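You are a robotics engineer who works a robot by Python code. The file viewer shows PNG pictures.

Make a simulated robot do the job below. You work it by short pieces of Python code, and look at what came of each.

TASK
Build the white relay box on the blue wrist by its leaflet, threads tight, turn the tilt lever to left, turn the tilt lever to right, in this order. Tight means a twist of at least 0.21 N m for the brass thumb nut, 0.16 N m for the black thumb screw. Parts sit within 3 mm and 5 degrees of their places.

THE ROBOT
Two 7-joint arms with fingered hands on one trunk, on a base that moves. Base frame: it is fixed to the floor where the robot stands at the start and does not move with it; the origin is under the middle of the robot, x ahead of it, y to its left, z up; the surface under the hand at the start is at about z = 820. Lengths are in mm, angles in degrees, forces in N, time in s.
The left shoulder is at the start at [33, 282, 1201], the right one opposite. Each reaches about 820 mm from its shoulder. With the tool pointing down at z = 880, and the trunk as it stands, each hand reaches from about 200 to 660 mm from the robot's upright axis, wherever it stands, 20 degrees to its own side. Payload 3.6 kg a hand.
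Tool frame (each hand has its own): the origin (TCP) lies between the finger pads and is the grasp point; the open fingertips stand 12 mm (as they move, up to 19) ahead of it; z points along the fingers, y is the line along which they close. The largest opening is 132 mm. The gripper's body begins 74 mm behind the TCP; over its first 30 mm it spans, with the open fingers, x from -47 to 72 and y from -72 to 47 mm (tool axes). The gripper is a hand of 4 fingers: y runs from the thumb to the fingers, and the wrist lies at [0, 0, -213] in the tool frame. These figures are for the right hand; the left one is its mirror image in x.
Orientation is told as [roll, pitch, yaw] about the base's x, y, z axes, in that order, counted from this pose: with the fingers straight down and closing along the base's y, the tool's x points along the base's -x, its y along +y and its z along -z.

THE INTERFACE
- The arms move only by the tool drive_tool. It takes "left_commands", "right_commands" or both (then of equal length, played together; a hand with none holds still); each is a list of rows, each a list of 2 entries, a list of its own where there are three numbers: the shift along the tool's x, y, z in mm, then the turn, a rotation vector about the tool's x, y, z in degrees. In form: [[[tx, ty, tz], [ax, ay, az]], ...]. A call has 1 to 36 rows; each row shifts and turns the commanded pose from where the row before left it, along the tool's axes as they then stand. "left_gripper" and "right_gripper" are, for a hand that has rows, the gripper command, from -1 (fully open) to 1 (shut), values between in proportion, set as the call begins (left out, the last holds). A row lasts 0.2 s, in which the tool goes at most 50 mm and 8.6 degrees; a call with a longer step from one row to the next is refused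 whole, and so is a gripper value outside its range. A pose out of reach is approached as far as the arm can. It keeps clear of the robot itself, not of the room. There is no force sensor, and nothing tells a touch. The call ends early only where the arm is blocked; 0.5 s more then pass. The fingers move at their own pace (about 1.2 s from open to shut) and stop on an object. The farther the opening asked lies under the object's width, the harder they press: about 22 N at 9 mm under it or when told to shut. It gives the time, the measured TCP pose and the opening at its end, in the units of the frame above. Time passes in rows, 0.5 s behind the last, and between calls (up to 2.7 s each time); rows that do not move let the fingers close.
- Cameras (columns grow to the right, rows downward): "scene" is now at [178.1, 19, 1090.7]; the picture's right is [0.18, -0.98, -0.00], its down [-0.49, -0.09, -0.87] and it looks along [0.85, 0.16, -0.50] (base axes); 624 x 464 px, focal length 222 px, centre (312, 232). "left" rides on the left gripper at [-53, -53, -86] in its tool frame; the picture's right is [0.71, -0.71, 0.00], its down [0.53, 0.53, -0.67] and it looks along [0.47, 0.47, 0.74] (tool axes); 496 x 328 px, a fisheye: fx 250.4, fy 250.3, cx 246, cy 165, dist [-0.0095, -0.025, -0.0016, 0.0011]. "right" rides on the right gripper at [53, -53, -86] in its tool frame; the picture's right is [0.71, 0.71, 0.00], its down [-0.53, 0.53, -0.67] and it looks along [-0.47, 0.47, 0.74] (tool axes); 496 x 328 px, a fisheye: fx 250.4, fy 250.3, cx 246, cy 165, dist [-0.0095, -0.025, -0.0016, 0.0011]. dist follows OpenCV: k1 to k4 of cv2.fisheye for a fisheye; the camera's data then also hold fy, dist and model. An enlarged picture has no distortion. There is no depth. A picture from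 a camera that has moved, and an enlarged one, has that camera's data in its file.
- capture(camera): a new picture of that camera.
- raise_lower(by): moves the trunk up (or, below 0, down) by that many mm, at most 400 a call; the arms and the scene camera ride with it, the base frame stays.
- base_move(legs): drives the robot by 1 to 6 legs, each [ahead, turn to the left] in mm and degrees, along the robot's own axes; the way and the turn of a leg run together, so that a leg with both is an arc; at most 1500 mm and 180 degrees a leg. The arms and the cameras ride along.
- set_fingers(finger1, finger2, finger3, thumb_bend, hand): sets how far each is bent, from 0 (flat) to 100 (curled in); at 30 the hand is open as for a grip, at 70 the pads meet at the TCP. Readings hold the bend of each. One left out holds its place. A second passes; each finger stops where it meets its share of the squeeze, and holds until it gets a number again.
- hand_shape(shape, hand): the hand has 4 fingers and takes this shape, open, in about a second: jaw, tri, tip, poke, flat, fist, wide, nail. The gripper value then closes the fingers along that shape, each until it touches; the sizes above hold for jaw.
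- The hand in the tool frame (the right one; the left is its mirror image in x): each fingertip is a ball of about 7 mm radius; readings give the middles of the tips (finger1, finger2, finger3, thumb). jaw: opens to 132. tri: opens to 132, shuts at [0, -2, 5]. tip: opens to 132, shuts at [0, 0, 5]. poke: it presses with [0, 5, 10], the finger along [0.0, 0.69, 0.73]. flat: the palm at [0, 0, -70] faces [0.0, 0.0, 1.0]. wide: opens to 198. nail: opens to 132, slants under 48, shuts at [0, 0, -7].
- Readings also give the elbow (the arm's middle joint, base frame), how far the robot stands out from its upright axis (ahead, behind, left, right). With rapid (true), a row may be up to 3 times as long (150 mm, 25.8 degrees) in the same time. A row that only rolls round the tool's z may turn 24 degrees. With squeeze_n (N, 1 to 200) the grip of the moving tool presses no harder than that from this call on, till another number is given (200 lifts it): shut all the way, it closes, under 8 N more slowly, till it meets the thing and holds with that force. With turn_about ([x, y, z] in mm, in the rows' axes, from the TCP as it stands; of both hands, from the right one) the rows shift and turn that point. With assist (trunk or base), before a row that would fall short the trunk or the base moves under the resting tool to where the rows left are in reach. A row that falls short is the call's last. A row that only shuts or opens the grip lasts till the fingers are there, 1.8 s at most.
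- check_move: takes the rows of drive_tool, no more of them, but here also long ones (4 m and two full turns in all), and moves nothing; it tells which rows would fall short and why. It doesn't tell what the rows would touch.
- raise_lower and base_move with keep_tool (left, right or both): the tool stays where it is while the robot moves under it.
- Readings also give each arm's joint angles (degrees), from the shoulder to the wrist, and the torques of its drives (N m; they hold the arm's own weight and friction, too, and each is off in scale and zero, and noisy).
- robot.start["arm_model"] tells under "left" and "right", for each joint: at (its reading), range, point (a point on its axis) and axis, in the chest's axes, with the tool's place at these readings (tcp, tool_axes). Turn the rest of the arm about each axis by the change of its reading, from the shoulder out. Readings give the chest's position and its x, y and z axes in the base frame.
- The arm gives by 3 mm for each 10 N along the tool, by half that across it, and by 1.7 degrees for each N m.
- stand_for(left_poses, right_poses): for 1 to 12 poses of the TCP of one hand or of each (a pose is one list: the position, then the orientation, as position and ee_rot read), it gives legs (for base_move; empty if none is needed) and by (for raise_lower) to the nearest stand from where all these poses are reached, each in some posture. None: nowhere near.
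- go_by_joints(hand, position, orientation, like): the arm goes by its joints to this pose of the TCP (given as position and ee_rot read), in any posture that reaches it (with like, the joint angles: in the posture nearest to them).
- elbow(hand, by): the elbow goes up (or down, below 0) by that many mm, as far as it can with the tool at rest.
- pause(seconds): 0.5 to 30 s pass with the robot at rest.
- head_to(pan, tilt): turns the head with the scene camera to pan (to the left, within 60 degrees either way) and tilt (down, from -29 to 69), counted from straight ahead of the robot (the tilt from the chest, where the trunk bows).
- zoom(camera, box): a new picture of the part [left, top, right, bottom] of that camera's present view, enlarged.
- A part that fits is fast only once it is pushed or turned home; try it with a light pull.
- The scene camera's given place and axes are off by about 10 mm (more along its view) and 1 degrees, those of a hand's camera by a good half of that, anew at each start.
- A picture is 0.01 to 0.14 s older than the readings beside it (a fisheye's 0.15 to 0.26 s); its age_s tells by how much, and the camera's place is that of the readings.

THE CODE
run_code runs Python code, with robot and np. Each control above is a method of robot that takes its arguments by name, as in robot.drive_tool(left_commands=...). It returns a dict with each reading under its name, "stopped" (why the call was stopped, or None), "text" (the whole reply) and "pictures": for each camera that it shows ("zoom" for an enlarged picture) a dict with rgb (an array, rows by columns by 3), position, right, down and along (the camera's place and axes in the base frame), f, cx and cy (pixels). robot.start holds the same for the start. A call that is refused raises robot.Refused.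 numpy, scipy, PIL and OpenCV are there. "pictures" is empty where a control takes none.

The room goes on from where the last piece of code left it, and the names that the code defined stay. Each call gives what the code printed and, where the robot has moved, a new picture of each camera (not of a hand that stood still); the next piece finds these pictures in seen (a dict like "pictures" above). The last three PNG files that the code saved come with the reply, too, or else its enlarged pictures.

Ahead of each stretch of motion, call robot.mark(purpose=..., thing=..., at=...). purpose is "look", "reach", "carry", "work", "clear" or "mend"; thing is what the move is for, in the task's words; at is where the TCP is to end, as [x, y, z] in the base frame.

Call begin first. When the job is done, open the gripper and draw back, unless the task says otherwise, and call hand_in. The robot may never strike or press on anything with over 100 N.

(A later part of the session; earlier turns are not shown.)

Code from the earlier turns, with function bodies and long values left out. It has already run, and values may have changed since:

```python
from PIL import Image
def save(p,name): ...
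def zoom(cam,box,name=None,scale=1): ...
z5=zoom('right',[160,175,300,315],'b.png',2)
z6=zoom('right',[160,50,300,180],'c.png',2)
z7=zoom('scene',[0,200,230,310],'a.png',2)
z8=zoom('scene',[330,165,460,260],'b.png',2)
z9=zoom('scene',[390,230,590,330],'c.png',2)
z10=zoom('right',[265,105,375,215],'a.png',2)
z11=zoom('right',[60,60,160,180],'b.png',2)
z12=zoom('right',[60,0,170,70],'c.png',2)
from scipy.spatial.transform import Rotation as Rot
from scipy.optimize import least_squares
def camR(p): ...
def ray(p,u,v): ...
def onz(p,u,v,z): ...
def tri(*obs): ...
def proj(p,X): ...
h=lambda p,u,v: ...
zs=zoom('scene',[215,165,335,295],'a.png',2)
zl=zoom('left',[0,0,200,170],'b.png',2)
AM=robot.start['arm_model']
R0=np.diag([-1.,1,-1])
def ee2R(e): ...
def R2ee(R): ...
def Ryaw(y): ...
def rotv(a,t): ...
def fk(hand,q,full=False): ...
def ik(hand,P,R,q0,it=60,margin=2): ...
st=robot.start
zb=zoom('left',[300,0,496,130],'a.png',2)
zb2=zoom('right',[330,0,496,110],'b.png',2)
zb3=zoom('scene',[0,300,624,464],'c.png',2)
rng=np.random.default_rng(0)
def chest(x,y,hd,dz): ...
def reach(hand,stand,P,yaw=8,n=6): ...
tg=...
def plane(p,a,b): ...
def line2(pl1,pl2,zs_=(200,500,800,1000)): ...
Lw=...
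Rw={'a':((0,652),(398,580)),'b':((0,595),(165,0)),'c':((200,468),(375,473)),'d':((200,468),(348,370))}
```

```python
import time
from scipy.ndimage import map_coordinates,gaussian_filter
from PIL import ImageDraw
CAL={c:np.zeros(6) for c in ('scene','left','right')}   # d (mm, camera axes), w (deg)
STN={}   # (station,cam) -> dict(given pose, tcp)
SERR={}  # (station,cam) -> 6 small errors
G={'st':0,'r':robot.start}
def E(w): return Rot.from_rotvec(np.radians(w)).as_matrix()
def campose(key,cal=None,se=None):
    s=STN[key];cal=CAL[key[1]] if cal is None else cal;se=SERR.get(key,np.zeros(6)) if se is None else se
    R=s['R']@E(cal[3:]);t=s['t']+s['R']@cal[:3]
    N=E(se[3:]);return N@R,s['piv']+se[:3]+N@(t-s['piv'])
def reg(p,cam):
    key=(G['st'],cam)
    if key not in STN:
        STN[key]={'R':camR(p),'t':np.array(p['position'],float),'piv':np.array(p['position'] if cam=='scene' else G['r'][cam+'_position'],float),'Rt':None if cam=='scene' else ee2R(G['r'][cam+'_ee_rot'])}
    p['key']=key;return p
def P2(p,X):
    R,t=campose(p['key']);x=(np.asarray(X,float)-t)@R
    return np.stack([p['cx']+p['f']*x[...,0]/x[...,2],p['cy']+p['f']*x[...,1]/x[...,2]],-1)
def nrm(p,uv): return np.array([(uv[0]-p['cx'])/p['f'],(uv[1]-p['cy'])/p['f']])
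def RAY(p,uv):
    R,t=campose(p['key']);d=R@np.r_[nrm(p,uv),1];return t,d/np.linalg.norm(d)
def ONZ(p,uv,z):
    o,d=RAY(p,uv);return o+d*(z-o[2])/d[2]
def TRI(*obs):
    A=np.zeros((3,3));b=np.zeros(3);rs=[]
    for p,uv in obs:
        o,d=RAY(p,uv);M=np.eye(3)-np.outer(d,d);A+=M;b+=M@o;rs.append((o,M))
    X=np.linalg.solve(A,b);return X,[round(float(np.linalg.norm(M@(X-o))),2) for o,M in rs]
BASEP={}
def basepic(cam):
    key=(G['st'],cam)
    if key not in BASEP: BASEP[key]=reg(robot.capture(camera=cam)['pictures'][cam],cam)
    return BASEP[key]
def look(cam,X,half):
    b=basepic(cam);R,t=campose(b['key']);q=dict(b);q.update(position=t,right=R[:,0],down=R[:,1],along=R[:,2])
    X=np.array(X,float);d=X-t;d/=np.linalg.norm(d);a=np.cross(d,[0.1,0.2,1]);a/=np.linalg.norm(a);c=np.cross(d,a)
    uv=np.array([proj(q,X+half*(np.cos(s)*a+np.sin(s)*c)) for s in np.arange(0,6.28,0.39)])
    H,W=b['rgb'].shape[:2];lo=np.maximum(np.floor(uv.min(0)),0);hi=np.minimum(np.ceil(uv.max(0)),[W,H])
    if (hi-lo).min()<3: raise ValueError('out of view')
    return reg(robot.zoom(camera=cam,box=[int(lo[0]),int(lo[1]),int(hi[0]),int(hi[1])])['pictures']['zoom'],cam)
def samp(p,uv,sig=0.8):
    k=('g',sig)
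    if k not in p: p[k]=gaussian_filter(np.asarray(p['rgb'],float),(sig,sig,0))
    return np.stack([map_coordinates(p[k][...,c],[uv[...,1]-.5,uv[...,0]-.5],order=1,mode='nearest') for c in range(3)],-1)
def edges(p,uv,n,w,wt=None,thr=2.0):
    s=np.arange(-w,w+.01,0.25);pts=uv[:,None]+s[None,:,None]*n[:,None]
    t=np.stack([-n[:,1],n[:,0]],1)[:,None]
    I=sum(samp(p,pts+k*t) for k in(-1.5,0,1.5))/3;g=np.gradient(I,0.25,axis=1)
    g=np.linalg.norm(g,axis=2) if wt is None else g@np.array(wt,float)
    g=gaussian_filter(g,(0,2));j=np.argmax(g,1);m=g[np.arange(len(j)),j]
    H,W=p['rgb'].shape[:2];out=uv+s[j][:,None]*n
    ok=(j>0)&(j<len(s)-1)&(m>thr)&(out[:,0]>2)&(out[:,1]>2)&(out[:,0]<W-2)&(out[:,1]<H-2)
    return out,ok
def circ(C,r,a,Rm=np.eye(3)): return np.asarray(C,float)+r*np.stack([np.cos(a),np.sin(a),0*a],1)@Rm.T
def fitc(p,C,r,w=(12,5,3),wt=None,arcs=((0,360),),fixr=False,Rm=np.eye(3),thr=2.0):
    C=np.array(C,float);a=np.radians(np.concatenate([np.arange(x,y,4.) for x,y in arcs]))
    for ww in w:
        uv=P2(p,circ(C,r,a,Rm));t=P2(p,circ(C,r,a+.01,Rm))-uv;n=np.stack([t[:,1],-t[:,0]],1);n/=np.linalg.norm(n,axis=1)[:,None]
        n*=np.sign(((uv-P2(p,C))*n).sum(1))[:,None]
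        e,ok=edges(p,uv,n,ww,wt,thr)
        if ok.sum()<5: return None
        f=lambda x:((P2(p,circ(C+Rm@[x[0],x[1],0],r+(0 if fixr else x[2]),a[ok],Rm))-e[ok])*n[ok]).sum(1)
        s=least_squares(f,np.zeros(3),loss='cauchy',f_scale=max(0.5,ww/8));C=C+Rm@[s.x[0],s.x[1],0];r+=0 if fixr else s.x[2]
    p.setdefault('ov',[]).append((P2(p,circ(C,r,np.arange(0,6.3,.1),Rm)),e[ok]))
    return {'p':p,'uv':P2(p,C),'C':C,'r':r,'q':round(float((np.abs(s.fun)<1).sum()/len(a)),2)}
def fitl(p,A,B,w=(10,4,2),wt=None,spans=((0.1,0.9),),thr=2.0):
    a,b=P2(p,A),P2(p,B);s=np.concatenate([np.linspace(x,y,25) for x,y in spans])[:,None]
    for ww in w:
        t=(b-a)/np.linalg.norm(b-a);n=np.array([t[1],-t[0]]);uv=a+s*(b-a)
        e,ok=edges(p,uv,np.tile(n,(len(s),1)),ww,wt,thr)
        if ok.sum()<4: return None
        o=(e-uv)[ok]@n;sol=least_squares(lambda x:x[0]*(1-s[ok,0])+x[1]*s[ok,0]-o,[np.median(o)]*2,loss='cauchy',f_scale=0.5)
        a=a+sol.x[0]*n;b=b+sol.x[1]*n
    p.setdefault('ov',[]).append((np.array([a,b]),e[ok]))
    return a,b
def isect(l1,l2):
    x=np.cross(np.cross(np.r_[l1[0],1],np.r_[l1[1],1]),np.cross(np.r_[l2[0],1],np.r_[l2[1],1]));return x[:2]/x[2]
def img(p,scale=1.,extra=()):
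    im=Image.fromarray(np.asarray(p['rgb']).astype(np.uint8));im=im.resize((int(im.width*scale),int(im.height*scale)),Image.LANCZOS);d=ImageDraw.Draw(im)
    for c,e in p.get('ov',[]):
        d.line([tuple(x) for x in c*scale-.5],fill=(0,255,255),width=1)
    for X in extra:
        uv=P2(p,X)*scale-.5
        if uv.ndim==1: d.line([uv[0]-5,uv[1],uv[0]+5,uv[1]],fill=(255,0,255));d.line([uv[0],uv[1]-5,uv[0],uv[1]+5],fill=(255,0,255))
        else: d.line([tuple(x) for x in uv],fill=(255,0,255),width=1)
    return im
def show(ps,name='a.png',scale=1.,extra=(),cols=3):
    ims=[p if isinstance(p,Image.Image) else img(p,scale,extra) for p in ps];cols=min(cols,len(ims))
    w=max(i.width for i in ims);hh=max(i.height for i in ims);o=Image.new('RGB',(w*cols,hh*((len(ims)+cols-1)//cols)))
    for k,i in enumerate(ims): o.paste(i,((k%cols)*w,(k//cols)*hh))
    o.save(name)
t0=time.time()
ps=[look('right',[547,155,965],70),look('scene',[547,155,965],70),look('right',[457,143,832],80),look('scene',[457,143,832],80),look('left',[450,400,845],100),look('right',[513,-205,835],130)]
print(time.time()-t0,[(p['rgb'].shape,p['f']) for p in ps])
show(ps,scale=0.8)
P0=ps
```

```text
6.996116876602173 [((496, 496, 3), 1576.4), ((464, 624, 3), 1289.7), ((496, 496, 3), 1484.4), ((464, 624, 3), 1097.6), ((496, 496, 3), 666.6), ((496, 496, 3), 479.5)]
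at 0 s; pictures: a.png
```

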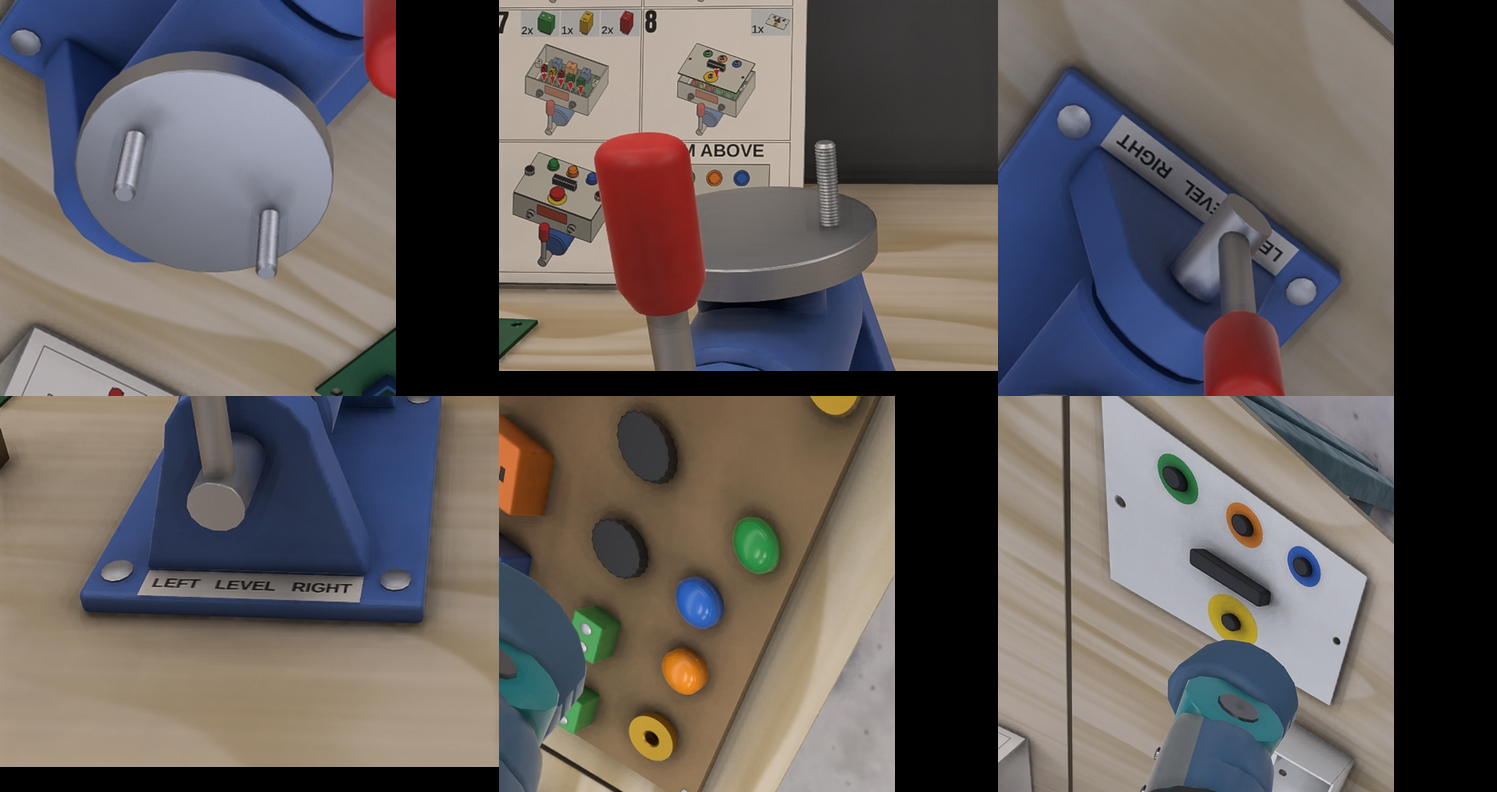

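```python
from scipy.sparse import lil_matrix
OBS=[]  # dict(name,key,x(normalised),sig(rad))
LM={}   # name -> X
ZP={}   # name -> (z, sigma) priors
def add(name,p,uv,sig=0.7,tag='auto'):
    x=nrm(p,uv);s=max(sig/p['f']/(1+x@x)**0.75,0.00025)
    OBS[:]=[o for o in OBS if not(o['name']==name and o['key']==p['key'])]
    d=np.r_[x,1];OBS.append({'name':name,'key':p['key'],'d':d/np.linalg.norm(d),'sig':s,'tag':tag})
SIG={'scene':np.array([.5,.5,.5,.08,.08,.08]),'left':np.array([.35,.35,.35,.08,.08,.08]),'right':np.array([.35,.35,.35,.08,.08,.08])}
CSIG={'scene':np.array([7,7,10,.8,.8,.8]),'left':np.array([4,4,6,.5,.5,.5]),'right':np.array([4,4,6,.5,.5,.5])}
TOOLPT={}  # name -> (point in tool frame, sigma)
def ba(verbose=True,thr=3):
    from collections import Counter
    cnt=Counter(o['name'] for o in OBS);obs=[o for o in OBS if cnt[o['name']]>1 or o['name'] in ZP or o['name'] in TOOLPT]
    names=sorted({o['name'] for o in obs});keys=sorted({o['key'] for o in obs});cams=['scene','left','right']
    for n in names:
        if n not in LM:
            if n in TOOLPT: LM[n]=np.array(TOOLPT[n][0],float);continue
            A=np.zeros((3,3));b=np.zeros(3)
            for o in obs:
                if o['name']==n:
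                    R,t=campose(o['key']);d=R@o['d'];M=np.eye(3)-np.outer(d,d);A+=M;b+=M@t
            if n in ZP: A[2,2]+=1;b[2]+=ZP[n][0]
            LM[n]=np.linalg.solve(A,b)
    ki={k:i for i,k in enumerate(keys)};ni={n:i for i,n in enumerate(names)}
    o1=18;o2=o1+6*len(keys)
    x0=np.concatenate([CAL[c] for c in cams]+[SERR.get(k,np.zeros(6)) for k in keys]+[LM[n] for n in names])
    K=np.array([ki[o['key']] for o in obs]);N=np.array([ni[o['name']] for o in obs]);D=np.array([o['d'] for o in obs]);Sg=np.array([o['sig'] for o in obs])
    T=np.array([o['name'] in TOOLPT for o in obs])
    e1=np.cross(D,[0,1,0]);e1/=np.linalg.norm(e1,axis=1)[:,None];e2=np.cross(D,e1)
    KC=np.array([cams.index(k[1]) for k in keys]);GR=np.array([STN[k]['R'] for k in keys]);Gt=np.array([STN[k]['t'] for k in keys]);Gp=np.array([STN[k]['piv'] for k in keys])
    GT=np.array([np.eye(3) if STN[k]['Rt'] is None else STN[k]['Rt'] for k in keys])
    ks=np.concatenate([SIG[k[1]] for k in keys]);cs=np.concatenate([CSIG[c] for c in cams])
    zp=[(ni[n],)+tuple(ZP[n]) for n in names if n in ZP];tp=[(ni[n],np.array(TOOLPT[n][0]),np.array(TOOLPT[n][1])) for n in names if n in TOOLPT]
    def ores(x):
        cal=x[:18].reshape(3,6)[KC];se=x[o1:o2].reshape(-1,6);X=x[o2:].reshape(-1,3)[N]
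        R_=GR@E(cal[:,3:]);t_=Gt+np.einsum('kij,kj->ki',GR,cal[:,:3]);Nn=E(se[:,3:])
        R=Nn@R_;t=Gp+se[:,:3]+np.einsum('kij,kj->ki',Nn,t_-Gp)
        Xw=np.where(T[:,None],Gp[K]+np.einsum('kij,kj->ki',GT[K],X),X)
        v=np.einsum('kji,kj->ki',np.where(T[:,None,None],R_[K],R[K]),Xw-np.where(T[:,None],t_[K],t[K]));L=np.linalg.norm(v,axis=1);v/=L[:,None]
        return np.stack([(v*e1).sum(1),(v*e2).sum(1)],1),L
    def f(x):
        r=ores(x)[0]/Sg[:,None];m=np.linalg.norm(r,axis=1)[:,None]+1e-9;r=r*np.sqrt(np.log1p((m/2.5)**2))*2.5/m
        X=x[o2:].reshape(-1,3)
        return np.concatenate([r.ravel(),x[:18]/cs,x[o1:o2]/ks,[(X[i,2]-z)/s for i,z,s in zp]]+[(X[i]-z)/s for i,z,s in tp])
    s=least_squares(f,x0,method='lm',max_nfev=40*len(x0));x=s.x
    for i,c in enumerate(cams): CAL[c]=x[6*i:6*i+6]
    for k,i in ki.items(): SERR[k]=x[o1+6*i:o1+6*i+6]
    for n,i in ni.items(): LM[n]=x[o2+3*i:o2+3*i+3]
    cov=np.sqrt(np.diag(np.linalg.pinv(s.jac.T@s.jac)));G['sd']={n:cov[o2+3*i:o2+3*i+3] for n,i in ni.items()}
    r,L=ores(x);m=np.linalg.norm(r,axis=1)
    if verbose:
        for i,c in enumerate(cams): print(c,CAL[c],'+-',cov[6*i:6*i+6])
        print('n',len(obs),'median mm',np.median(m*L).round(2),'median sig',np.median(m/Sg).round(2),'station rms',np.sqrt((x[o1:o2].reshape(-1,6)**2).mean(0)))
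        print('outliers',[(o['name'],o['key'],round(float(a*l),1)) for o,a,l,sg in zip(obs,m,L,Sg) if a/sg>thr])
for p in (z7,z8,z9,zs): reg(p,'scene')
for p in (z5,z6,z10,z11,z12): reg(p,'right')
reg(zl,'left')
man={'nut1':[(z7,742,580),(z10,508,290),(zl,883,420)],'trayc':[(z7,858,665),(z10,447,140),(zl,950,367)],'trayscr':[(z7,1094,381),(z10,93,485),(zl,641,5)],
'pcbh':[(z7,817,317),(z10,294,795),(zl,441,388)],'pcbNR':[(z7,1116,344),(z10,27,587)],'pcbNL':[(z7,788,325),(z10,325,796),(zl,459,423)],
'lidhL':[(z9,196,452),(z12,811,595)],'lidhR':[(z9,888,436),(z12,205,204)],'lidc1':[(z9,68,305),(z12,792,775)],'lidc2':[(z9,286,663),(z12,896,416)],'lidc3':[(z9,728,290),(z12,178,420)],
'plh':[(z8,206,311),(z11,671,837)],'plFL':[(z8,118,285),(z11,716,899)],'boxNL':[(z8,441,465),(z11,768,436)],'boxFL':[(z8,310,165),(z11,582,843)],
'rivNL':[(zs,345,779),(z6,767,470)],'rivNR':[(zs,848,796),(z6,463,244)],'rivFR':[(zs,890,466),(z6,211,596)],'studR':[(zs,732,63),(z6,336,787)],
'labNR':[(zs,783,836),(z6,528,236)],'labFR':[(zs,790,791),(z6,499,275)],'labNL':[(zs,383,823),(z6,764,416)],'labFL':[(zs,403,780),(z6,735,449)],
'nut2':[(z7,157,523),(zl,729,736)],'scr1':[(z7,662,452),(z10,513,540),(zl,724,487)],'scr2':[(z7,533,448),(z10,607,605),(zl,701,573)],'boxNLb':[(z8,398,765),(z11,853,342)]}
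for n,l in man.items():
    for p,u,v in l: add(n,p,(u/2,v/2),1.5,'man')
ZP['boxNLb']=(820,2)
ba()
for n in LM: print(n,LM[n])
```

```text
scene [ 6.59  1.03  1.61  0.42 -0.24  0.42] +- [3.49 3.91 3.91 0.47 0.36 0.41]
left [ 1.41  2.4   5.96 -0.42 -0.12  0.18] +- [3.39 3.49 4.07 0.43 0.39 0.42]
right [-1.76  1.78  4.2   0.14 -0.39 -0.07] +- [3.31 3.19 4.39 0.35 0.37 0.37]
n 61 median mm 0.18 median sig 0.2 station rms [0.02 0.02 0.   0.01 0.   0.  ]
outliers []
boxFL [818.42 -13.42 899.31]
boxNL [611.85 -39.09 897.09]
boxNLb [613.34 -39.17 820.24]
labFL [457.22 188.58 830.64]
labFR [469.27  92.74 831.08]
labNL [442.52 186.85 829.92]
labNR [454.12  90.9  830.5 ]
lidc1 [565.89 -92.27 831.12]
lidc2 [ 429.16 -119.88  829.7 ]
lidc3 [ 608.45 -299.11  832.17]
lidhL [ 499.81 -115.98  831.14]
lidhR [ 537.2  -302.31  832.79]
nut1 [400.24 342.61 851.96]
nut2 [392.33 556.13 849.97]
pcbNL [587.3  520.56 819.63]
pcbNR [595.03 355.8  820.78]
pcbh [595.3  511.2  820.58]
plFL [889.4   44.14 833.18]
plh [866.22  13.4  834.15]
rivFR [629.45  97.2  833.16]
rivNL [454.46 202.28 831.23]
rivNR [469.97  78.41 831.04]
scr1 [452.61 427.94 851.36]
scr2 [446.64 474.84 851.42]
studR [554.59 121.93 985.31]
trayc [388.74 300.27 835.11]
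trayscr [539.06 323.53 839.07]
at 0 s; pictures: none, as the robot has not moved
```

```python
def unit(v): v=np.array(v,float);return v/np.linalg.norm(v)
FEAT={}
def obs(cam,name,p=None,w=None,sig=0.5):
    F=FEAT[name];X=LM.get(name,F.get('X'))
    try:
        if p is None: p=look(cam,X,F['half'])
    except ValueError: return None
    if F['t']=='c':
        r=fitc(p,X,F['r'],w=w or (14,5,3),wt=F.get('wt'),arcs=F.get('arcs',((0,360),)))
        if r is None or r['q']<F.get('q',0.6): print('fail',name,cam,r and r['q']);return p
        uv=r['uv'];p['r']=r['r']
    else:
        ls=[fitl(p,X,X+F['L']*unit(d),w=w or (12,4,2),wt=F.get('wt') and np.array(F['wt'])*s,spans=((0.08,1),)) for d,s in zip(F['d'],(1,1))]
        if any(l is None for l in ls): print('fail',name,cam);return p
        uv=isect(*ls)
    add(name,p,uv,sig);LM.setdefault(name,np.array(X,float));return p
def crop(p,X,half=60,scale=1.5):
    uv=P2(p,X);im=img(p,scale);u,v=uv*scale;return im.crop((int(u-half*scale),int(v-half*scale),int(u+half*scale),int(v+half*scale)))
def obsmany(cam,names,name='a.png',half=75,**k):
    ims=[]
    for n in names:
        p=obs(cam,n,**k)
        if p is not None:
            im=crop(p,LM.get(n,FEAT[n].get('X')),half,100/half);ImageDraw.Draw(im).text((2,2),n+' '+cam,fill=(255,0,255));ims.append(im)
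    return ims
for n,a,b,r in [('dB',(451,571),(720,387),16),('dO',(663,566),(553,271),16),('dG',(874,561),(366,141),16),('dY',(451,346),(519,541),24)]:
    X=TRI((z9,np.array(a)/2),(z12,np.array(b)/2))[0];FEAT[n]={'t':'c','X':X,'r':r,'half':40};print(n,X,np.linalg.norm(ONZ(z9,(np.array(a)+[70,0])/2,X[2])-X))
U=np.array([np.cos(np.radians(7.2)),np.sin(np.radians(7.2)),0]);V=np.array([-U[1],U[0],0]);Z=np.array([0,0,1.])
for n,d in [('labNR',(U,V)),('labFR',(-U,V)),('labNL',(U,-V)),('labFL',(-U,-V))]: FEAT[n]={'t':'k','d':d,'L':13,'half':30}
for n in ('rivNL','rivNR','rivFR'): FEAT[n]={'t':'c','r':7,'half':25}
pv=unit(LM['pcbNL']-LM['pcbNR']);pu=np.array([pv[1],-pv[0],0]);print(np.degrees(np.arctan2(pu[1],pu[0])))
FEAT['pcbNR']={'t':'k','d':(pu,pv),'L':30,'half':40};FEAT['pcbNL']={'t':'k','d':(pu,-pv),'L':30,'half':40}
ims=obsmany('scene',['dB','dO','dG','dY','labNR','labFR','labNL','labFL','rivNL','rivNR','rivFR','pcbNR','pcbNL'])+obsmany('right',['dB','dO','dG','dY','labNR','labFR','labNL','labFL','rivNL','rivNR','rivFR','pcbNR','pcbNL'])+obsmany('left',['pcbNL'])
show(ims,cols=7)
```

```text
dB [ 464.97 -167.06  830.99] 17.180658328090498
dO [ 475.26 -218.39  831.46] 17.173364930095993
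dG [ 485.68 -269.88  831.75] 17.055713713965048
dY [ 560.11 -200.96  833.24] 20.70571073816956
2.6878623668443438
fail dY scene 0.58
fail dG right 0.57
fail pcbNL left
at 0 s; pictures: a.png
```

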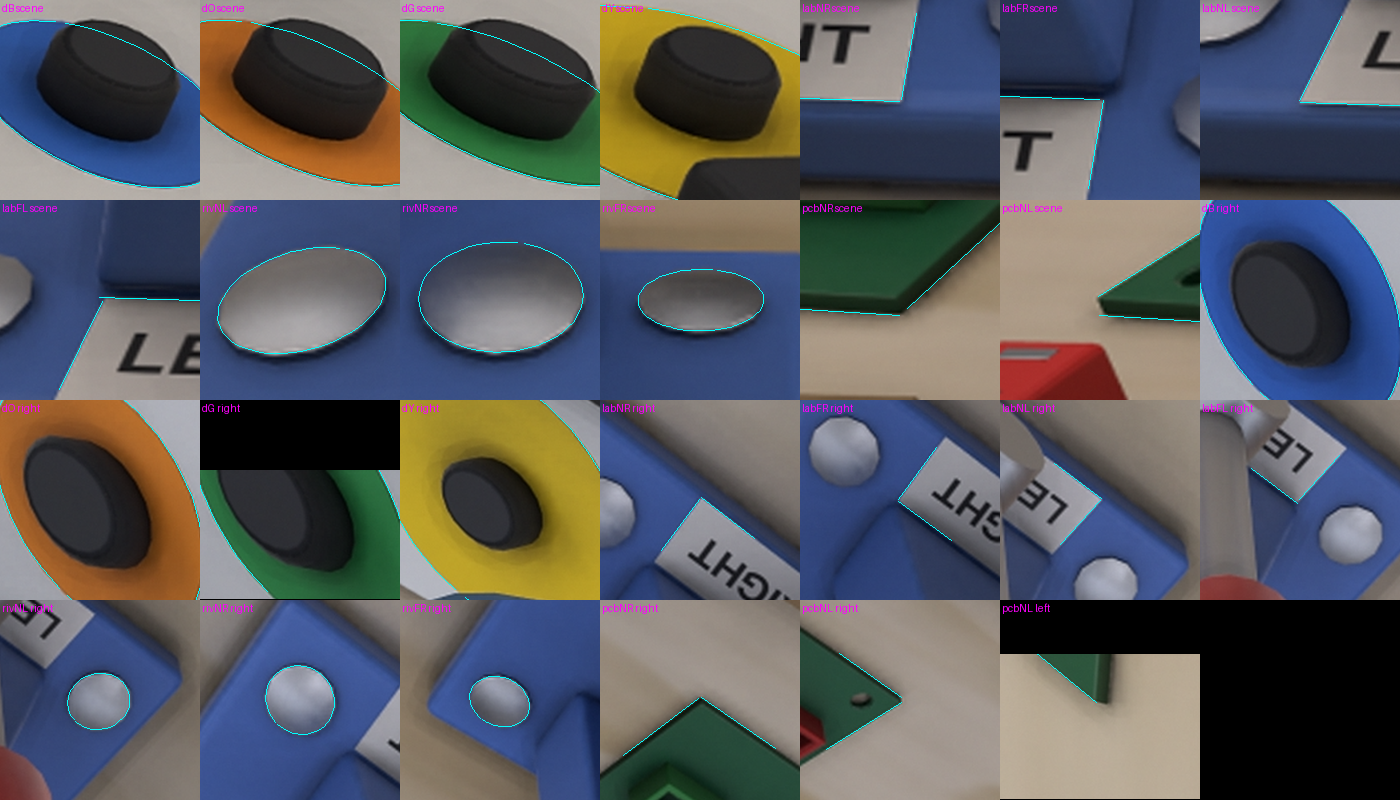

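```python
OBS[:]=[o for o in OBS if not(o['name'] in('pcbNR','pcbNL') and o['tag']=='auto')]
FEAT['dY']['r']=23;FEAT['dY']['q']=0.5
ba()
CMD={}
def pose(hd): return np.array(G['r'][hd+'_position'],float),ee2R(G['r'][hd+'_ee_rot'])
def resync(*hs):
    for hd in hs or('left','right'): CMD[hd]=pose(hd)
LOG=[]
def done(r,hs=()):
    G['r']=r;G['st']+=1;LOG.append({k:v for k,v in r.items() if k!='pictures'})
    if r['stopped']: print('STOPPED:',r['stopped'])
    for hd in hs:
        P,R=pose(hd);print('st',G['st'],'t',r['time_s'],hd,P,r[hd+'_ee_rot'],'gap',r[hd+'_finger_gap'],'| dev',P-CMD[hd][0],np.degrees(Rot.from_matrix(R@CMD[hd][1].T).as_rotvec()),'q',np.round(r[hd+'_joint angles']).astype(int).tolist())
    return r
robot.mark(purpose='reach',thing='grey plate',at=[870,-15,840])
done(robot.raise_lower(by=60))
r=done(robot.base_move(legs=[[155,42]]))
r=done(robot.head_to(pan=-55,tilt=30));resync()
print(r['text'])
```

```text
scene [ 6.47  1.47  1.45  0.47 -0.25  0.45] +- [3.43 3.75 3.89 0.46 0.35 0.39]
left [ 1.15  2.36  6.19 -0.4  -0.07  0.2 ] +- [3.39 3.49 4.04 0.43 0.4  0.42]
right [-1.88  1.61  3.95  0.12 -0.37 -0.04] +- [3.28 3.19 4.4  0.35 0.36 0.37]
n 60 median mm 0.11 median sig 0.2 station rms [0.02 0.02 0.01 0.01 0.   0.  ]
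outliers []
time_s: 6.0
left_position: [103.3, 515.7, 1220.7]
left_ee_rot: [0.0, 0.1, 41.1]
left_finger_gap: 131.7
left_shape: jaw
left_bend: [30.0, 30.0, 30.0, 30.0]
left_fingertips: [[-72.4, 0.4, 4.2], [-0.2, 72.9, 5.3], [73.2, 0.0, 5.2], [0.2, -73.5, 5.9]]
left_joint angles: [31.7, 96.8, 3.0, 127.1, -62.0, 110.3, -39.8]
left_joint torques: [4.98, 11.24, 3.61, -2.41, -0.13, -0.09, 0.13]
left_elbow: [-162.5, 532.2, 1324.2]
right_position: [397.4, 292.6, 1297.4]
right_ee_rot: [0.1, 0.0, 41.1]
right_finger_gap: 131.9
right_shape: jaw
right_bend: [30.0, 30.0, 30.0, 30.0]
right_fingertips: [[72.1, 0.8, 5.7], [-0.1, 71.7, 4.7], [-72.3, 0.0, 4.5], [0.0, -72.9, 4.5]]
right_joint angles: [107.4, 17.4, -48.5, 80.5, 103.7, -115.2, 2.1]
right_joint torques: [12.86, 4.35, 4.44, -1.49, 0.0, -0.1, -0.08]
right_elbow: [553.0, 83.8, 1382.9]
trunk travel left (down, up): [-536.0, 140.0]
robot x, y, heading: [153.4, 33.7, 41.1]
stands out: [433.0, 254.0, 653.0, 345.0]
chest position: [157.1, 35.5, 1258.5]
chest axes: [[0.753, 0.658, -0.0061], [-0.658, 0.753, -0.0001], [0.0045, 0.0041, 1.0]]
head pan, tilt: [-55.0, 30.0]
at 6 s; pictures: scene, right, left
```

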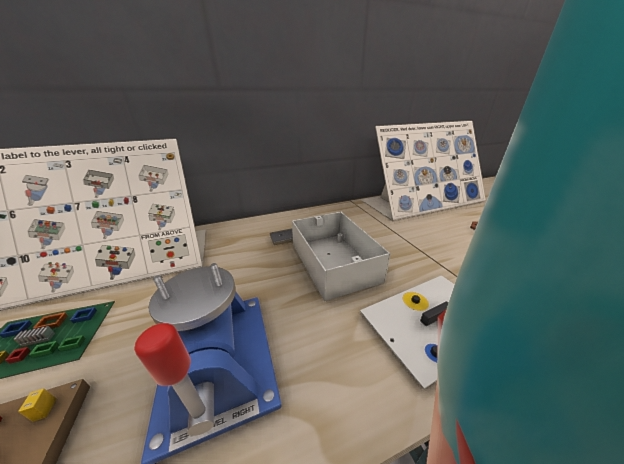

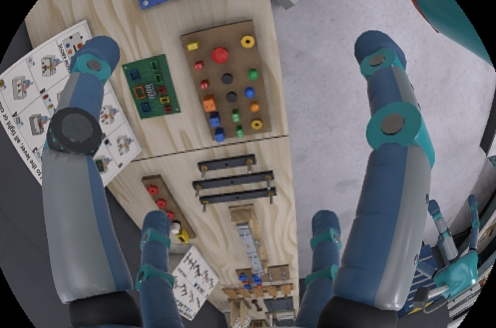

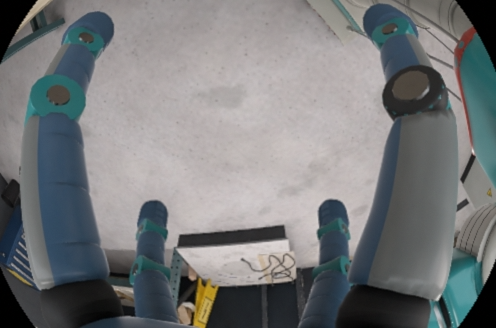

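```python
print({k:v for k,v in basepic('scene').items() if k!='rgb'})
ims=obsmany('scene',['dB','dY','labNR','labFR','labNL','labFL','rivNL','rivNR','rivFR'],w=(25,8,3))
show(ims,cols=9)
s3=[look('scene',[551,152,965],62),look('scene',[865,10,830],70),look('scene',[720,-100,870],150),look('right',[460,440,845],150)]
show(s3[:2],'b.png',1.25);show(s3[2:],'c.png',1.25)
```

```text
{'position': array([ 313.4,   59.1, 1152.2]), 'right': array([-0.24, -0.97,  0.  ]), 'down': array([-0.49,  0.12, -0.87]), 'along': array([ 0.84, -0.21, -0.5 ]), 'f': 222.4, 'cx': 312.0, 'cy': 232.0, 'age_s': 0.031, 'key': (3, 'scene')}
fail dB scene 0.57
fail labFR scene
fail rivNL scene 0.17
fail rivNR scene 0.16
fail rivFR scene 0.16
at 6 s; pictures: a.png, b.png, c.png
```

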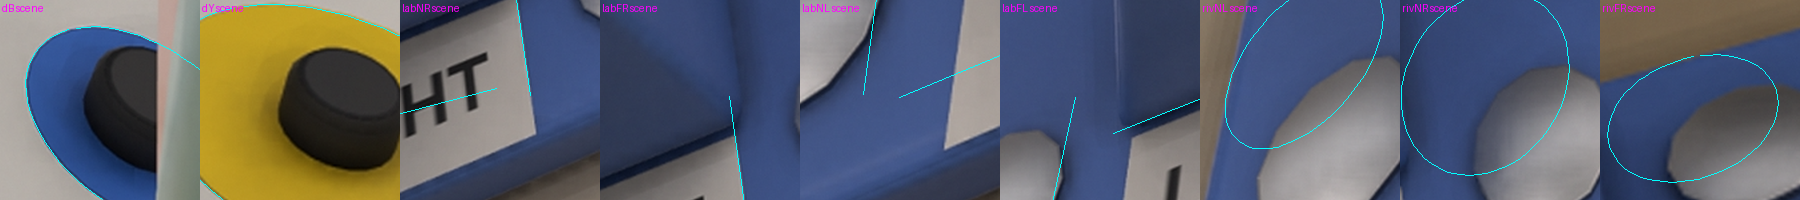

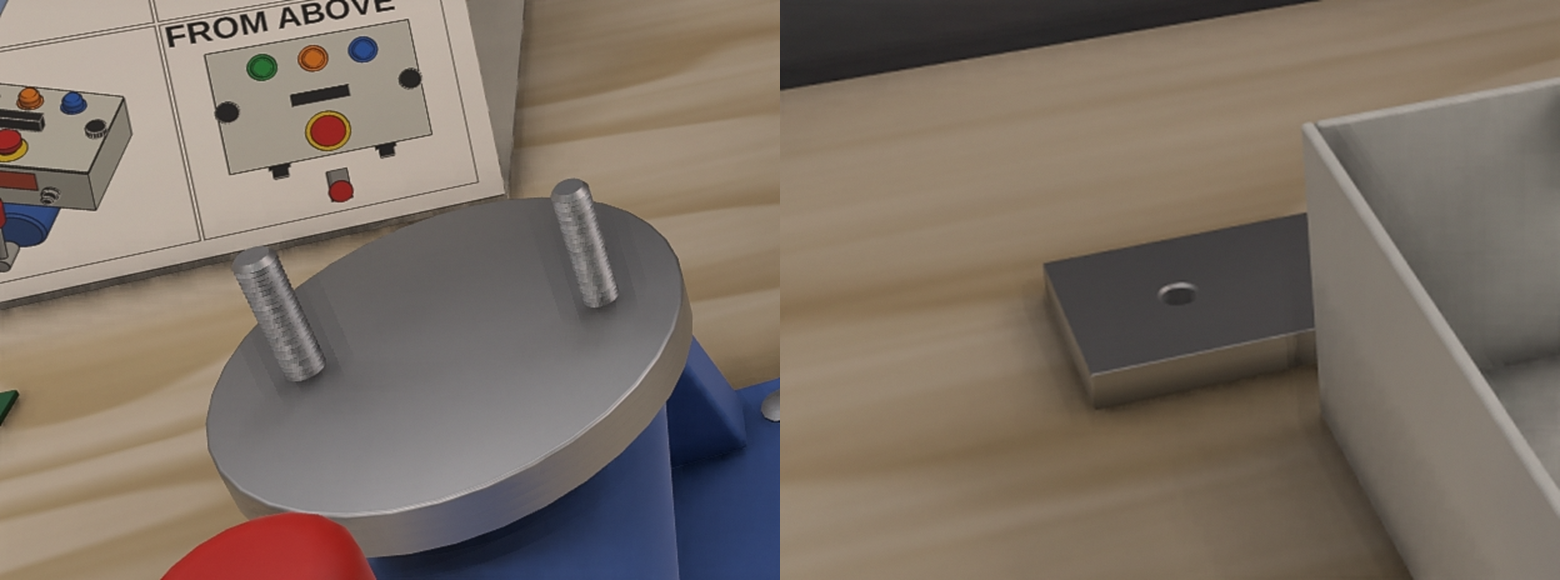

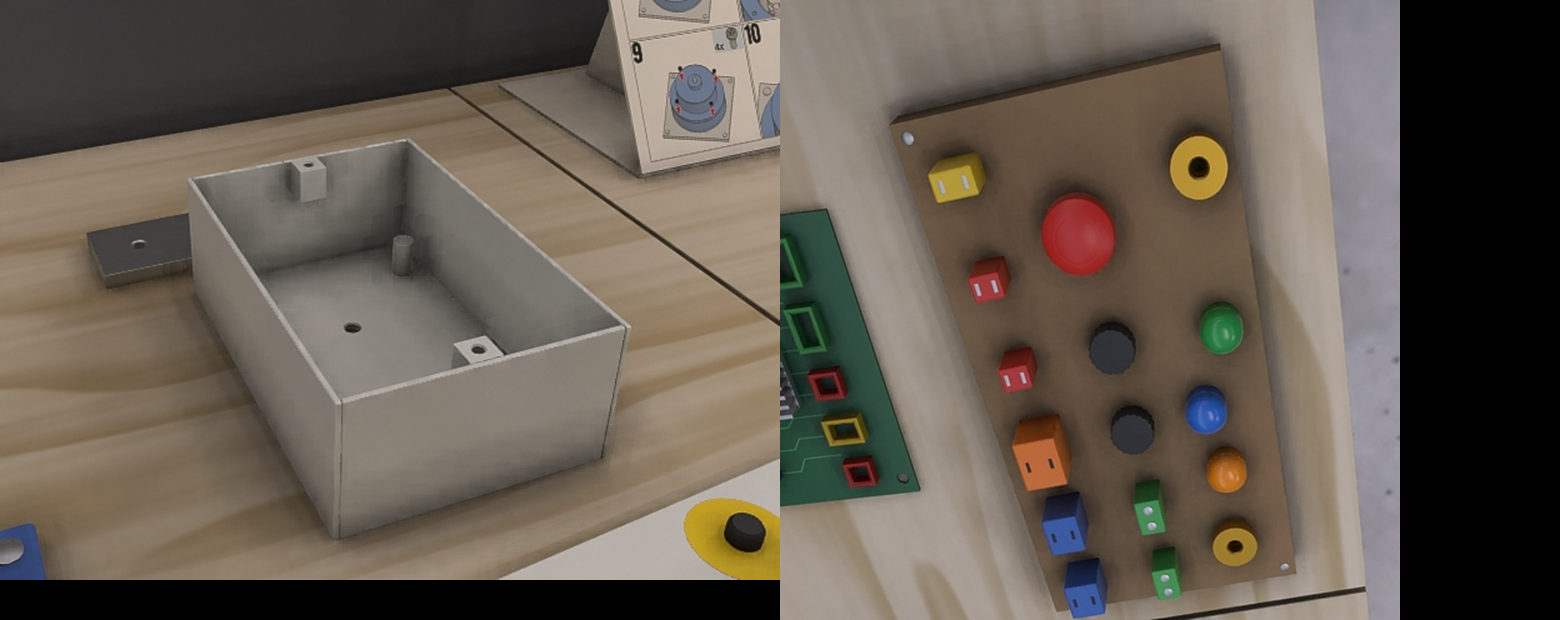

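```python
OBS[:]=[o for o in OBS if not(o['key'][0]==3 and o['name'].startswith('lab'))]
def madd(p,d,scale=1.,off=(0,0),sig=1.5):
    for n,uv in d.items(): add(n,p,(np.array(uv,float)-off)/scale,sig,'man')
madd(s3[0],{'studR':(571,187),'studL':(254,258)},1.25)
madd(s3[1],{'plh':(1177,293),'plFL':(1044,264),'boxFL':(1304,125),'plNL':(1092,375)},1.25,(780,0))
madd(s3[2],{'boxNL':(336,404),'boxNLb':(337,539),'boxNR':(630,326),'boxFR':(410,140)},1.25)
madd(s3[3],{'nut1':(1199,167),'nut2':(1235,546),'trayscr':(908,138),'trayc':(1221,49),'scr1':(1112,351),'scr2':(1132,433),'pcbh':(903,478),'pcbNL':(919,490),'pcbNR':(827,209),'trayscr2':(1284,566)},1.25,(780,0))
madd(z8,{'boxNR':(1121,474),'boxFR':(794,166),'plNL':(126,345)},2)
madd(zl,{'trayscr2':(759,783)},2)
madd(z6,{'studL':(515,885)},2)
ba()
ims=obsmany('scene',['dB','dY','labNR','labFR','labNL','labFL','rivNL','rivNR','rivFR'],w=(14,6,3))
show(ims,cols=9)
ba()
for n in LM: print(n,LM[n],G['sd'].get(n))
```

```text
scene [ 2.1   1.51 -2.59 -0.01 -0.37  0.81] +- [1.71 2.7  1.63 0.28 0.26 0.21]
left [ 2.86  6.29  7.52 -0.9  -0.07  0.31] +- [2.61 2.88 3.4  0.37 0.33 0.34]
right [ 2.37 -1.13  3.7   0.14 -0.06  0.4 ] +- [2.12 2.55 2.34 0.26 0.25 0.19]
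n 87 median mm 0.15 median sig 0.26 station rms [0.09 0.1  0.04 0.02 0.01 0.01]
outliers []
fail dB scene 0.58
scene [ 1.55  1.8  -2.6  -0.02 -0.35  0.83] +- [1.49 2.24 1.55 0.19 0.25 0.19]
left [ 3.03  6.26  7.95 -0.9  -0.04  0.33] +- [2.58 2.87 3.34 0.37 0.33 0.33]
right [ 2.7  -0.68  4.26  0.21 -0.03  0.4 ] +- [1.89 2.37 2.17 0.24 0.24 0.18]
n 94 median mm 0.16 median sig 0.24 station rms [0.11 0.1  0.04 0.02 0.01 0.01]
outliers []
boxFL [807.74  -9.42 896.25] [4.68 2.66 2.75]
boxNL [602.18 -34.23 895.48] [2.74 2.07 2.42]
boxNLb [602.02 -34.37 820.14] [2.74 2.19 1.82]
labFL [449.4  192.53 831.71] [1.8  1.81 2.39]
labFR [460.51  96.89 831.83] [1.76 1.73 2.24]
labNL [433.44 190.74 831.67] [1.75 1.77 2.39]
labNR [444.5   95.09 831.91] [1.71 1.69 2.24]
lidc1 [555.51 -86.76 830.45] [3.09 2.2  3.07]
lidc2 [ 419.66 -113.86  830.19] [2.14 1.89 2.83]
lidc3 [ 597.05 -291.94  830.19] [3.28 2.97 3.11]
lidhL [ 489.82 -110.15  830.98] [2.56 2.06 2.91]
lidhR [ 526.33 -294.93  831.47] [2.76 2.73 2.94]
nut1 [392.62 346.17 854.21] [1.95 1.89 2.9 ]
nut2 [384.93 558.05 853.84] [2.52 2.96 3.7 ]
pcbNL [580.47 524.57 817.74] [4.39 4.4  7.86]
pcbNR [595.03 355.8  820.78] None
pcbh [586.66 513.52 822.44] [3.24 3.05 3.93]
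plFL [878.79  48.14 830.13] [6.11 2.99 3.46]
plh [855.3   17.81 830.67] [5.64 2.91 3.31]
rivFR [619.93 101.38 832.49] [2.48 2.16 2.24]
rivNL [446.29 206.3  832.4 ] [1.8  1.82 2.41]
rivNR [460.55  82.75 832.68] [1.76 1.72 2.22]
scr1 [444.95 431.21 853.57] [2.29 2.27 3.24]
scr2 [439.39 478.47 853.62] [2.4  2.52 3.43]
studR [546.22 124.77 984.83] [2.34 1.87 2.39]
trayc [379.97 302.6  838.84] [1.87 1.82 2.84]
trayscr [530.63 326.85 840.14] [2.38 2.11 3.  ]
dB [ 455.69 -160.78  830.24] [1.95 1.87 2.29]
dO [ 465.84 -211.8   830.32] [2.07 2.01 2.37]
dG [ 485.68 -269.88  831.75] None
dY [ 550.11 -194.65  830.61] [2.54 2.18 2.6 ]
boxFR [ 820.73 -146.54  897.23] [7.65 3.56 3.45]
boxNR [ 618.69 -172.23  895.49] [3.65 2.71 2.7 ]
plNL [825.05  41.59 829.67] [6.57 2.81 3.84]
studL [538.94 184.4  984.65] [3.02 2.32 2.99]
trayscr2 [352.93 594.61 824.11] [ 2.77 12.87 19.74]
at 6 s; pictures: a.png
```

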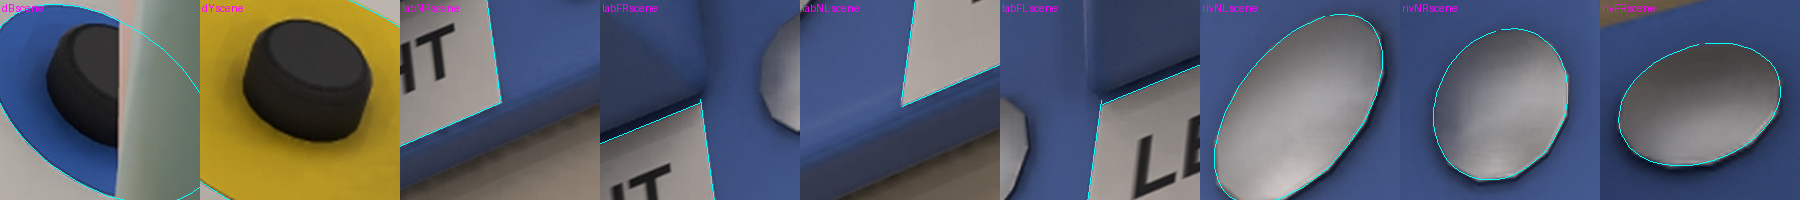

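```python
def slerp(Ra,Rb,s): return Rot.from_rotvec(s*Rot.from_matrix(Rb@Ra.T).as_rotvec()).as_matrix()@Ra
def yawof(R): return R2ee(R)[2]
def path(hd,wps,v=40.,w=8.,rnd=0.,start=None,ease=True):
    # wps: list of (P, yaw or R [, v]); yaw turns are taken as given from the running yaw YAW[hd]
    P,R=start or CMD[hd];y=YAW[hd] if start is None else yawof(R);Ps=[P];Qs=[R];ds=[0.]
    for wp in wps:
        P1=np.array(wp[0],float);vv=wp[2] if len(wp)>2 else v
        if np.ndim(wp[1])==0:
            dy=wp[1]-y;Rm=Rot.from_euler('z',dy,degrees=True).as_matrix()@R;R1=Ryaw(wp[1]);ang=np.hypot(dy,np.degrees(Rot.from_matrix(R1@Rm.T).magnitude()));y=wp[1]
        else:
            R1=wp[1];dy=0;Rm=R;ang=np.degrees(Rot.from_matrix(R1@R.T).magnitude());y+=(yawof(R1)-y+180)%360-180
        L=max(np.linalg.norm(P1-P)/vv,ang/w,1e-3);n=max(2,int(L*20))
        for s in np.arange(1,n+1)/n:
            Ps.append(P+s*(P1-P));Qs.append(Rot.from_euler('z',-dy*(1-s),degrees=True).as_matrix()@slerp(Rm,R1,s));ds.append(L/n)
        P,R=P1,R1
    Ps=np.array(Ps);t=np.cumsum(ds);T=t[-1]
    if rnd>0 and len(wps)>1:
        tt=np.linspace(0,T,400);Pi=np.stack([np.interp(tt,t,Ps[:,k]) for k in range(3)],1);k=max(1,int(rnd/T*400))
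        ext=np.vstack([2*Pi[0]-Pi[k:0:-1],Pi,2*Pi[-1]-Pi[-2:-k-2:-1]]);ker=np.hanning(2*k+3)[1:-1];ker/=ker.sum()
        Pi=np.stack([np.convolve(ext[:,j],ker,'valid') for j in range(3)],1);Ps=np.stack([np.interp(t,tt,Pi[:,k]) for k in range(3)],1)
    n=max(1,int(np.ceil(T+(1.0 if ease and T>2 else 0)-1e-6)));sp=np.ones(n)
    if ease and n>3: sp[0]=sp[-1]=0.5
    out=[]
    for s in np.cumsum(sp)/sp.sum()*T:
        i=min(max(np.searchsorted(t,s),1),len(t)-1);f=np.clip((s-t[i-1])/(t[i]-t[i-1]),0,1)
        out.append((Ps[i-1]+f*(Ps[i]-Ps[i-1]),slerp(Qs[i-1],Qs[i],f)))
    return out,y
def torows(cur,poses):
    P,R=cur;rows=[]
    for P1,R1 in poses:
        rows.append([np.round(R.T@(P1-P),4).tolist(),np.round(np.degrees(Rot.from_matrix(R.T@R1).as_rotvec()),4).tolist()]);P,R=P1,R1
    return rows
YAW={hd:yawof(CMD[hd][1]) for hd in CMD}
def check(hd,wps,**k):
    ps,y=path(hd,wps,**k);rows=torows(CMD[hd],ps)
    if len(rows)>36:
        idx=np.unique(np.linspace(0,len(ps)-1,36).astype(int));rows=torows(CMD[hd],[ps[i] for i in idx])
    r=robot.check_move(**{hd+'_commands':rows});print(len(ps),'rows:',r['text']);return r
def go(hd,wps,grip=None,sq=None,hold=0,pre=0,**k):
    ps,y=path(hd,wps,**k) if wps else([],YAW[hd])
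    ps=[CMD[hd]]*pre+ps;ps=ps+[ps[-1] if ps else CMD[hd]]*hold
    while ps:
        n=len(ps) if len(ps)<=36 else int(np.ceil(len(ps)/np.ceil(len(ps)/36)));part,ps=ps[:n],ps[n:]
        a={hd+'_commands':torows(CMD[hd],part)}
        if grip is not None: a[hd+'_gripper']=float(grip);grip=None
        if sq is not None: a['squeeze_n']=sq
        r=robot.drive_tool(**a);CMD[hd]=part[-1];done(r,[hd])
        if r['stopped']:
            resync(hd);YAW[hd]+=(yawof(CMD[hd][1])-YAW[hd]+180)%360-180;return r
    YAW[hd]=y;return r
def gval(gap): return float(np.clip(1-2*gap/132,-1,1))
def simq(hd,wps,**k):
    ps,y=path(hd,wps,**k);r=G['r'];C=np.array(r['chest axes']);C=C.T if abs(C.T[1,0]-np.sin(np.radians(r['robot x, y, heading'][2])))<abs(C[1,0]-np.sin(np.radians(r['robot x, y, heading'][2]))) else C
    q=r[hd+'_joint angles'];c=np.array(r['chest position']);worst=0
    for P,R in ps:
        q,e=ik(hd,C.T@(P-c),C.T@R,q);worst=max(worst,e)
    return np.round(q),round(worst,1)
for y in (96,-84):
    wps=[([800,0,1050],y),([855,-12,842],y)]
    check('right',wps);print(simq('right',wps))
def toolw(hd,x):
    P,R=pose(hd);return P+np.asarray(x,float)@R.T
ps=[];ims=[]
for tip in G['r']['right_fingertips']:
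    X=toolw('right',tip);p=look('right',X,22);o=campose(p['key'])[1];d=unit(X-o);a=unit(np.cross(d,Z));Rm=np.array([a,np.cross(d,a),d]).T
    ims.append(img(p,0.7,[X,circ(X,7,np.arange(0,6.4,.1),Rm)]))
show(ims,cols=4)
```

```text
21 rows: every row is in reach
right fingertips at the last pose, as now bent (base frame): [[863.0, -84.0, 840.0], [784.0, -20.0, 840.0], [848.0, 59.0, 840.0], [928.0, -5.0, 840.0]]
(array([  42.,   56.,  -51.,   59.,   75.,  -73., -137.]), np.float64(0.0))
23 rows: every row is in reach
right fingertips at the last pose, as now bent (base frame): [[847.0, 59.0, 840.0], [927.0, -5.0, 840.0], [862.0, -84.0, 840.0], [782.0, -20.0, 840.0]]
(array([ 47.,  58., -63.,  60.,  82., -68.,  44.]), np.float64(0.0))
at 6 s; pictures: scene, a.png
```

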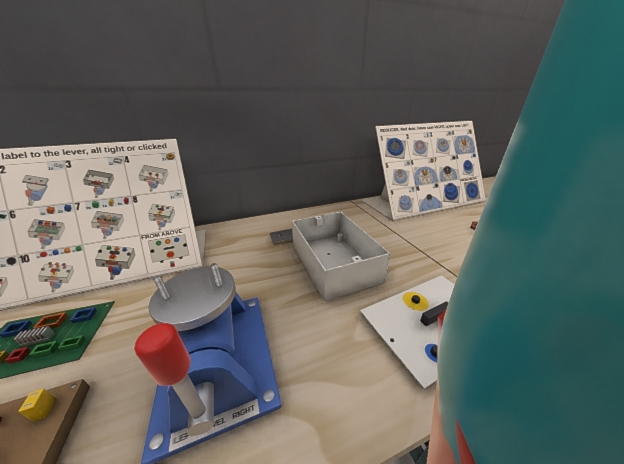

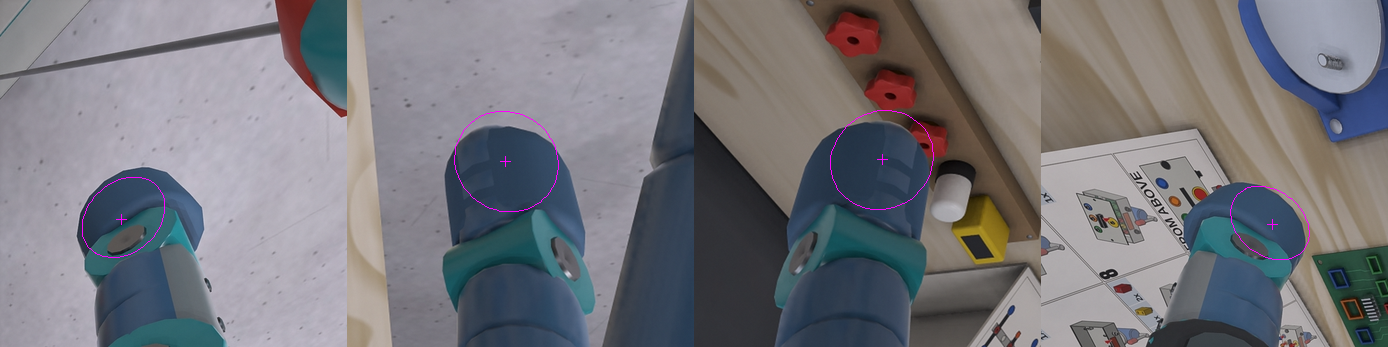

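```python
robot.mark(purpose='reach',thing='grey plate',at=[858,-12,840])
r=done(robot.hand_shape(shape='tip',hand='right'));print(r['right_fingertips'],r['right_bend'],r['right_finger_gap'])
r=go('right',[([620,110,1160],75)],grip=gval(70));print(r['right_fingertips'],r['right_bend'])
P,R=pose('right');show([look('scene',P+[0,0,40],130)],scale=1.3)
```

```text
[[91.1, 0.0, -6.2], [-0.1, 71.7, 4.7], [-90.5, 0.2, -6.1], [0.0, -72.9, 4.5]] [11.0, 30.0, 11.0, 26.0] 132.0
st 5 t 9.9 right [ 621.6  107.3 1164.5] [-0.1, -0.1, 75.0] gap 69.4 | dev [ 1.6 -2.7  4.5] [ 0.07 -0.12 -0.  ] q [84, 69, -61, 115, 104, -98, -58]
[[94.9, -0.3, -7.6], [0.4, 41.2, 5.7], [-95.0, -1.3, -8.4], [0.1, -41.1, 4.5]] [6.0, 49.0, 6.0, 49.0]
at 10 s; pictures: scene, right, a.png
```

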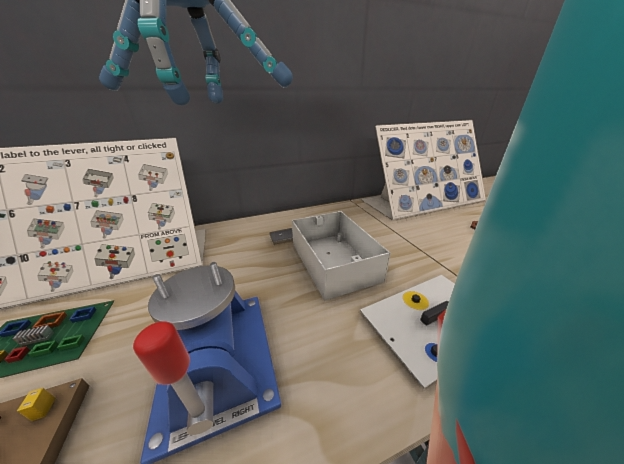

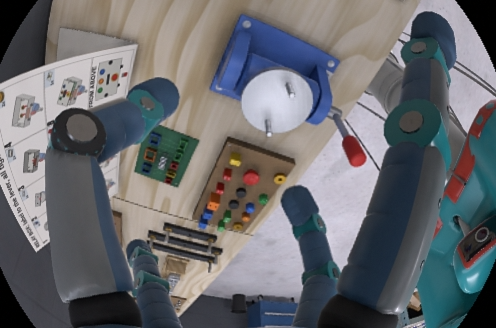

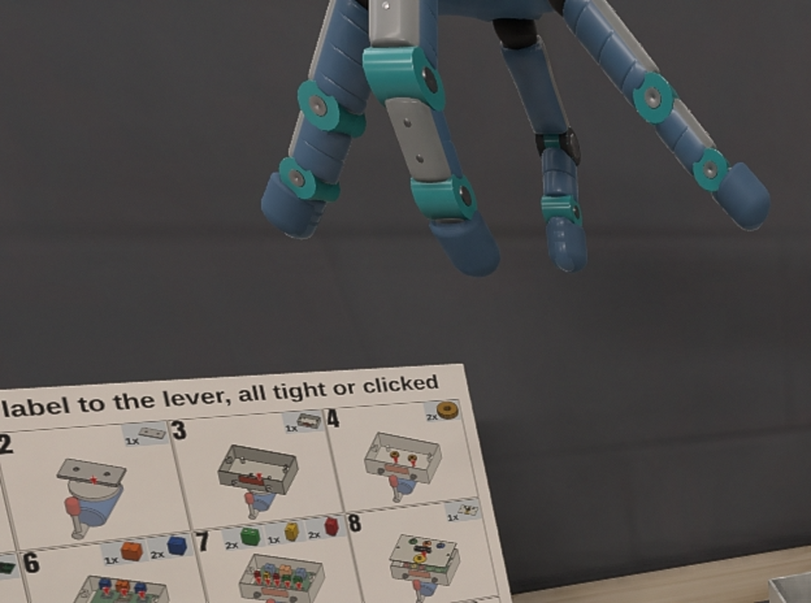

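```python
def toolray(p,uv,hd):
    o,d=RAY(p,uv);P,R=pose(hd);return R.T@(o-P),R.T@d
def fishray(hd,uv):
    b=basepic(hd);R,t=campose(b['key']);q=dict(b);q.update(position=t,right=R[:,0],down=R[:,1],along=R[:,2]);o,d=ray(q,*uv);P,R=pose(hd);return R.T@(o-P),R.T@d
for n,uv in [('thumb knuckle',(79,132)),('thumb distal',(148,101)),('f2 knuckle',(333,270)),('f2 distal',(319,224))]:
    o,d=fishray('right',uv);print(n,o+d*(9-o[0])/d[0])
print(G['r']['chest position'],G['r']['chest axes'],G['r']['robot x, y, heading'])
LM['rivFL']=LM['rivNL']+LM['rivFR']-LM['rivNR'];FEAT['rivFL']=FEAT['rivFR']
s5=[look('right',[543,155,965],62),look('right',[530,140,832],130),look('right',[460,440,845],170)]
show(s5,scale=1.1,extra=[LM[n] for n in ('studL','studR','rivNR','rivFR','rivFL','nut1','nut2','trayscr')])
```

```text
thumb knuckle [  9.   -57.36 -43.28]
thumb distal [  9.   -47.53 -18.03]
f2 knuckle [  9.    44.39 -40.59]
f2 distal [  9.    39.81 -18.25]
[156.7, 35.0, 1256.3] [[0.7529, 0.6581, -0.0063], [-0.6581, 0.753, 0.0], [0.0047, 0.0041, 1.0]] [153.3, 33.6, 41.2]
at 10 s; pictures: a.png
```

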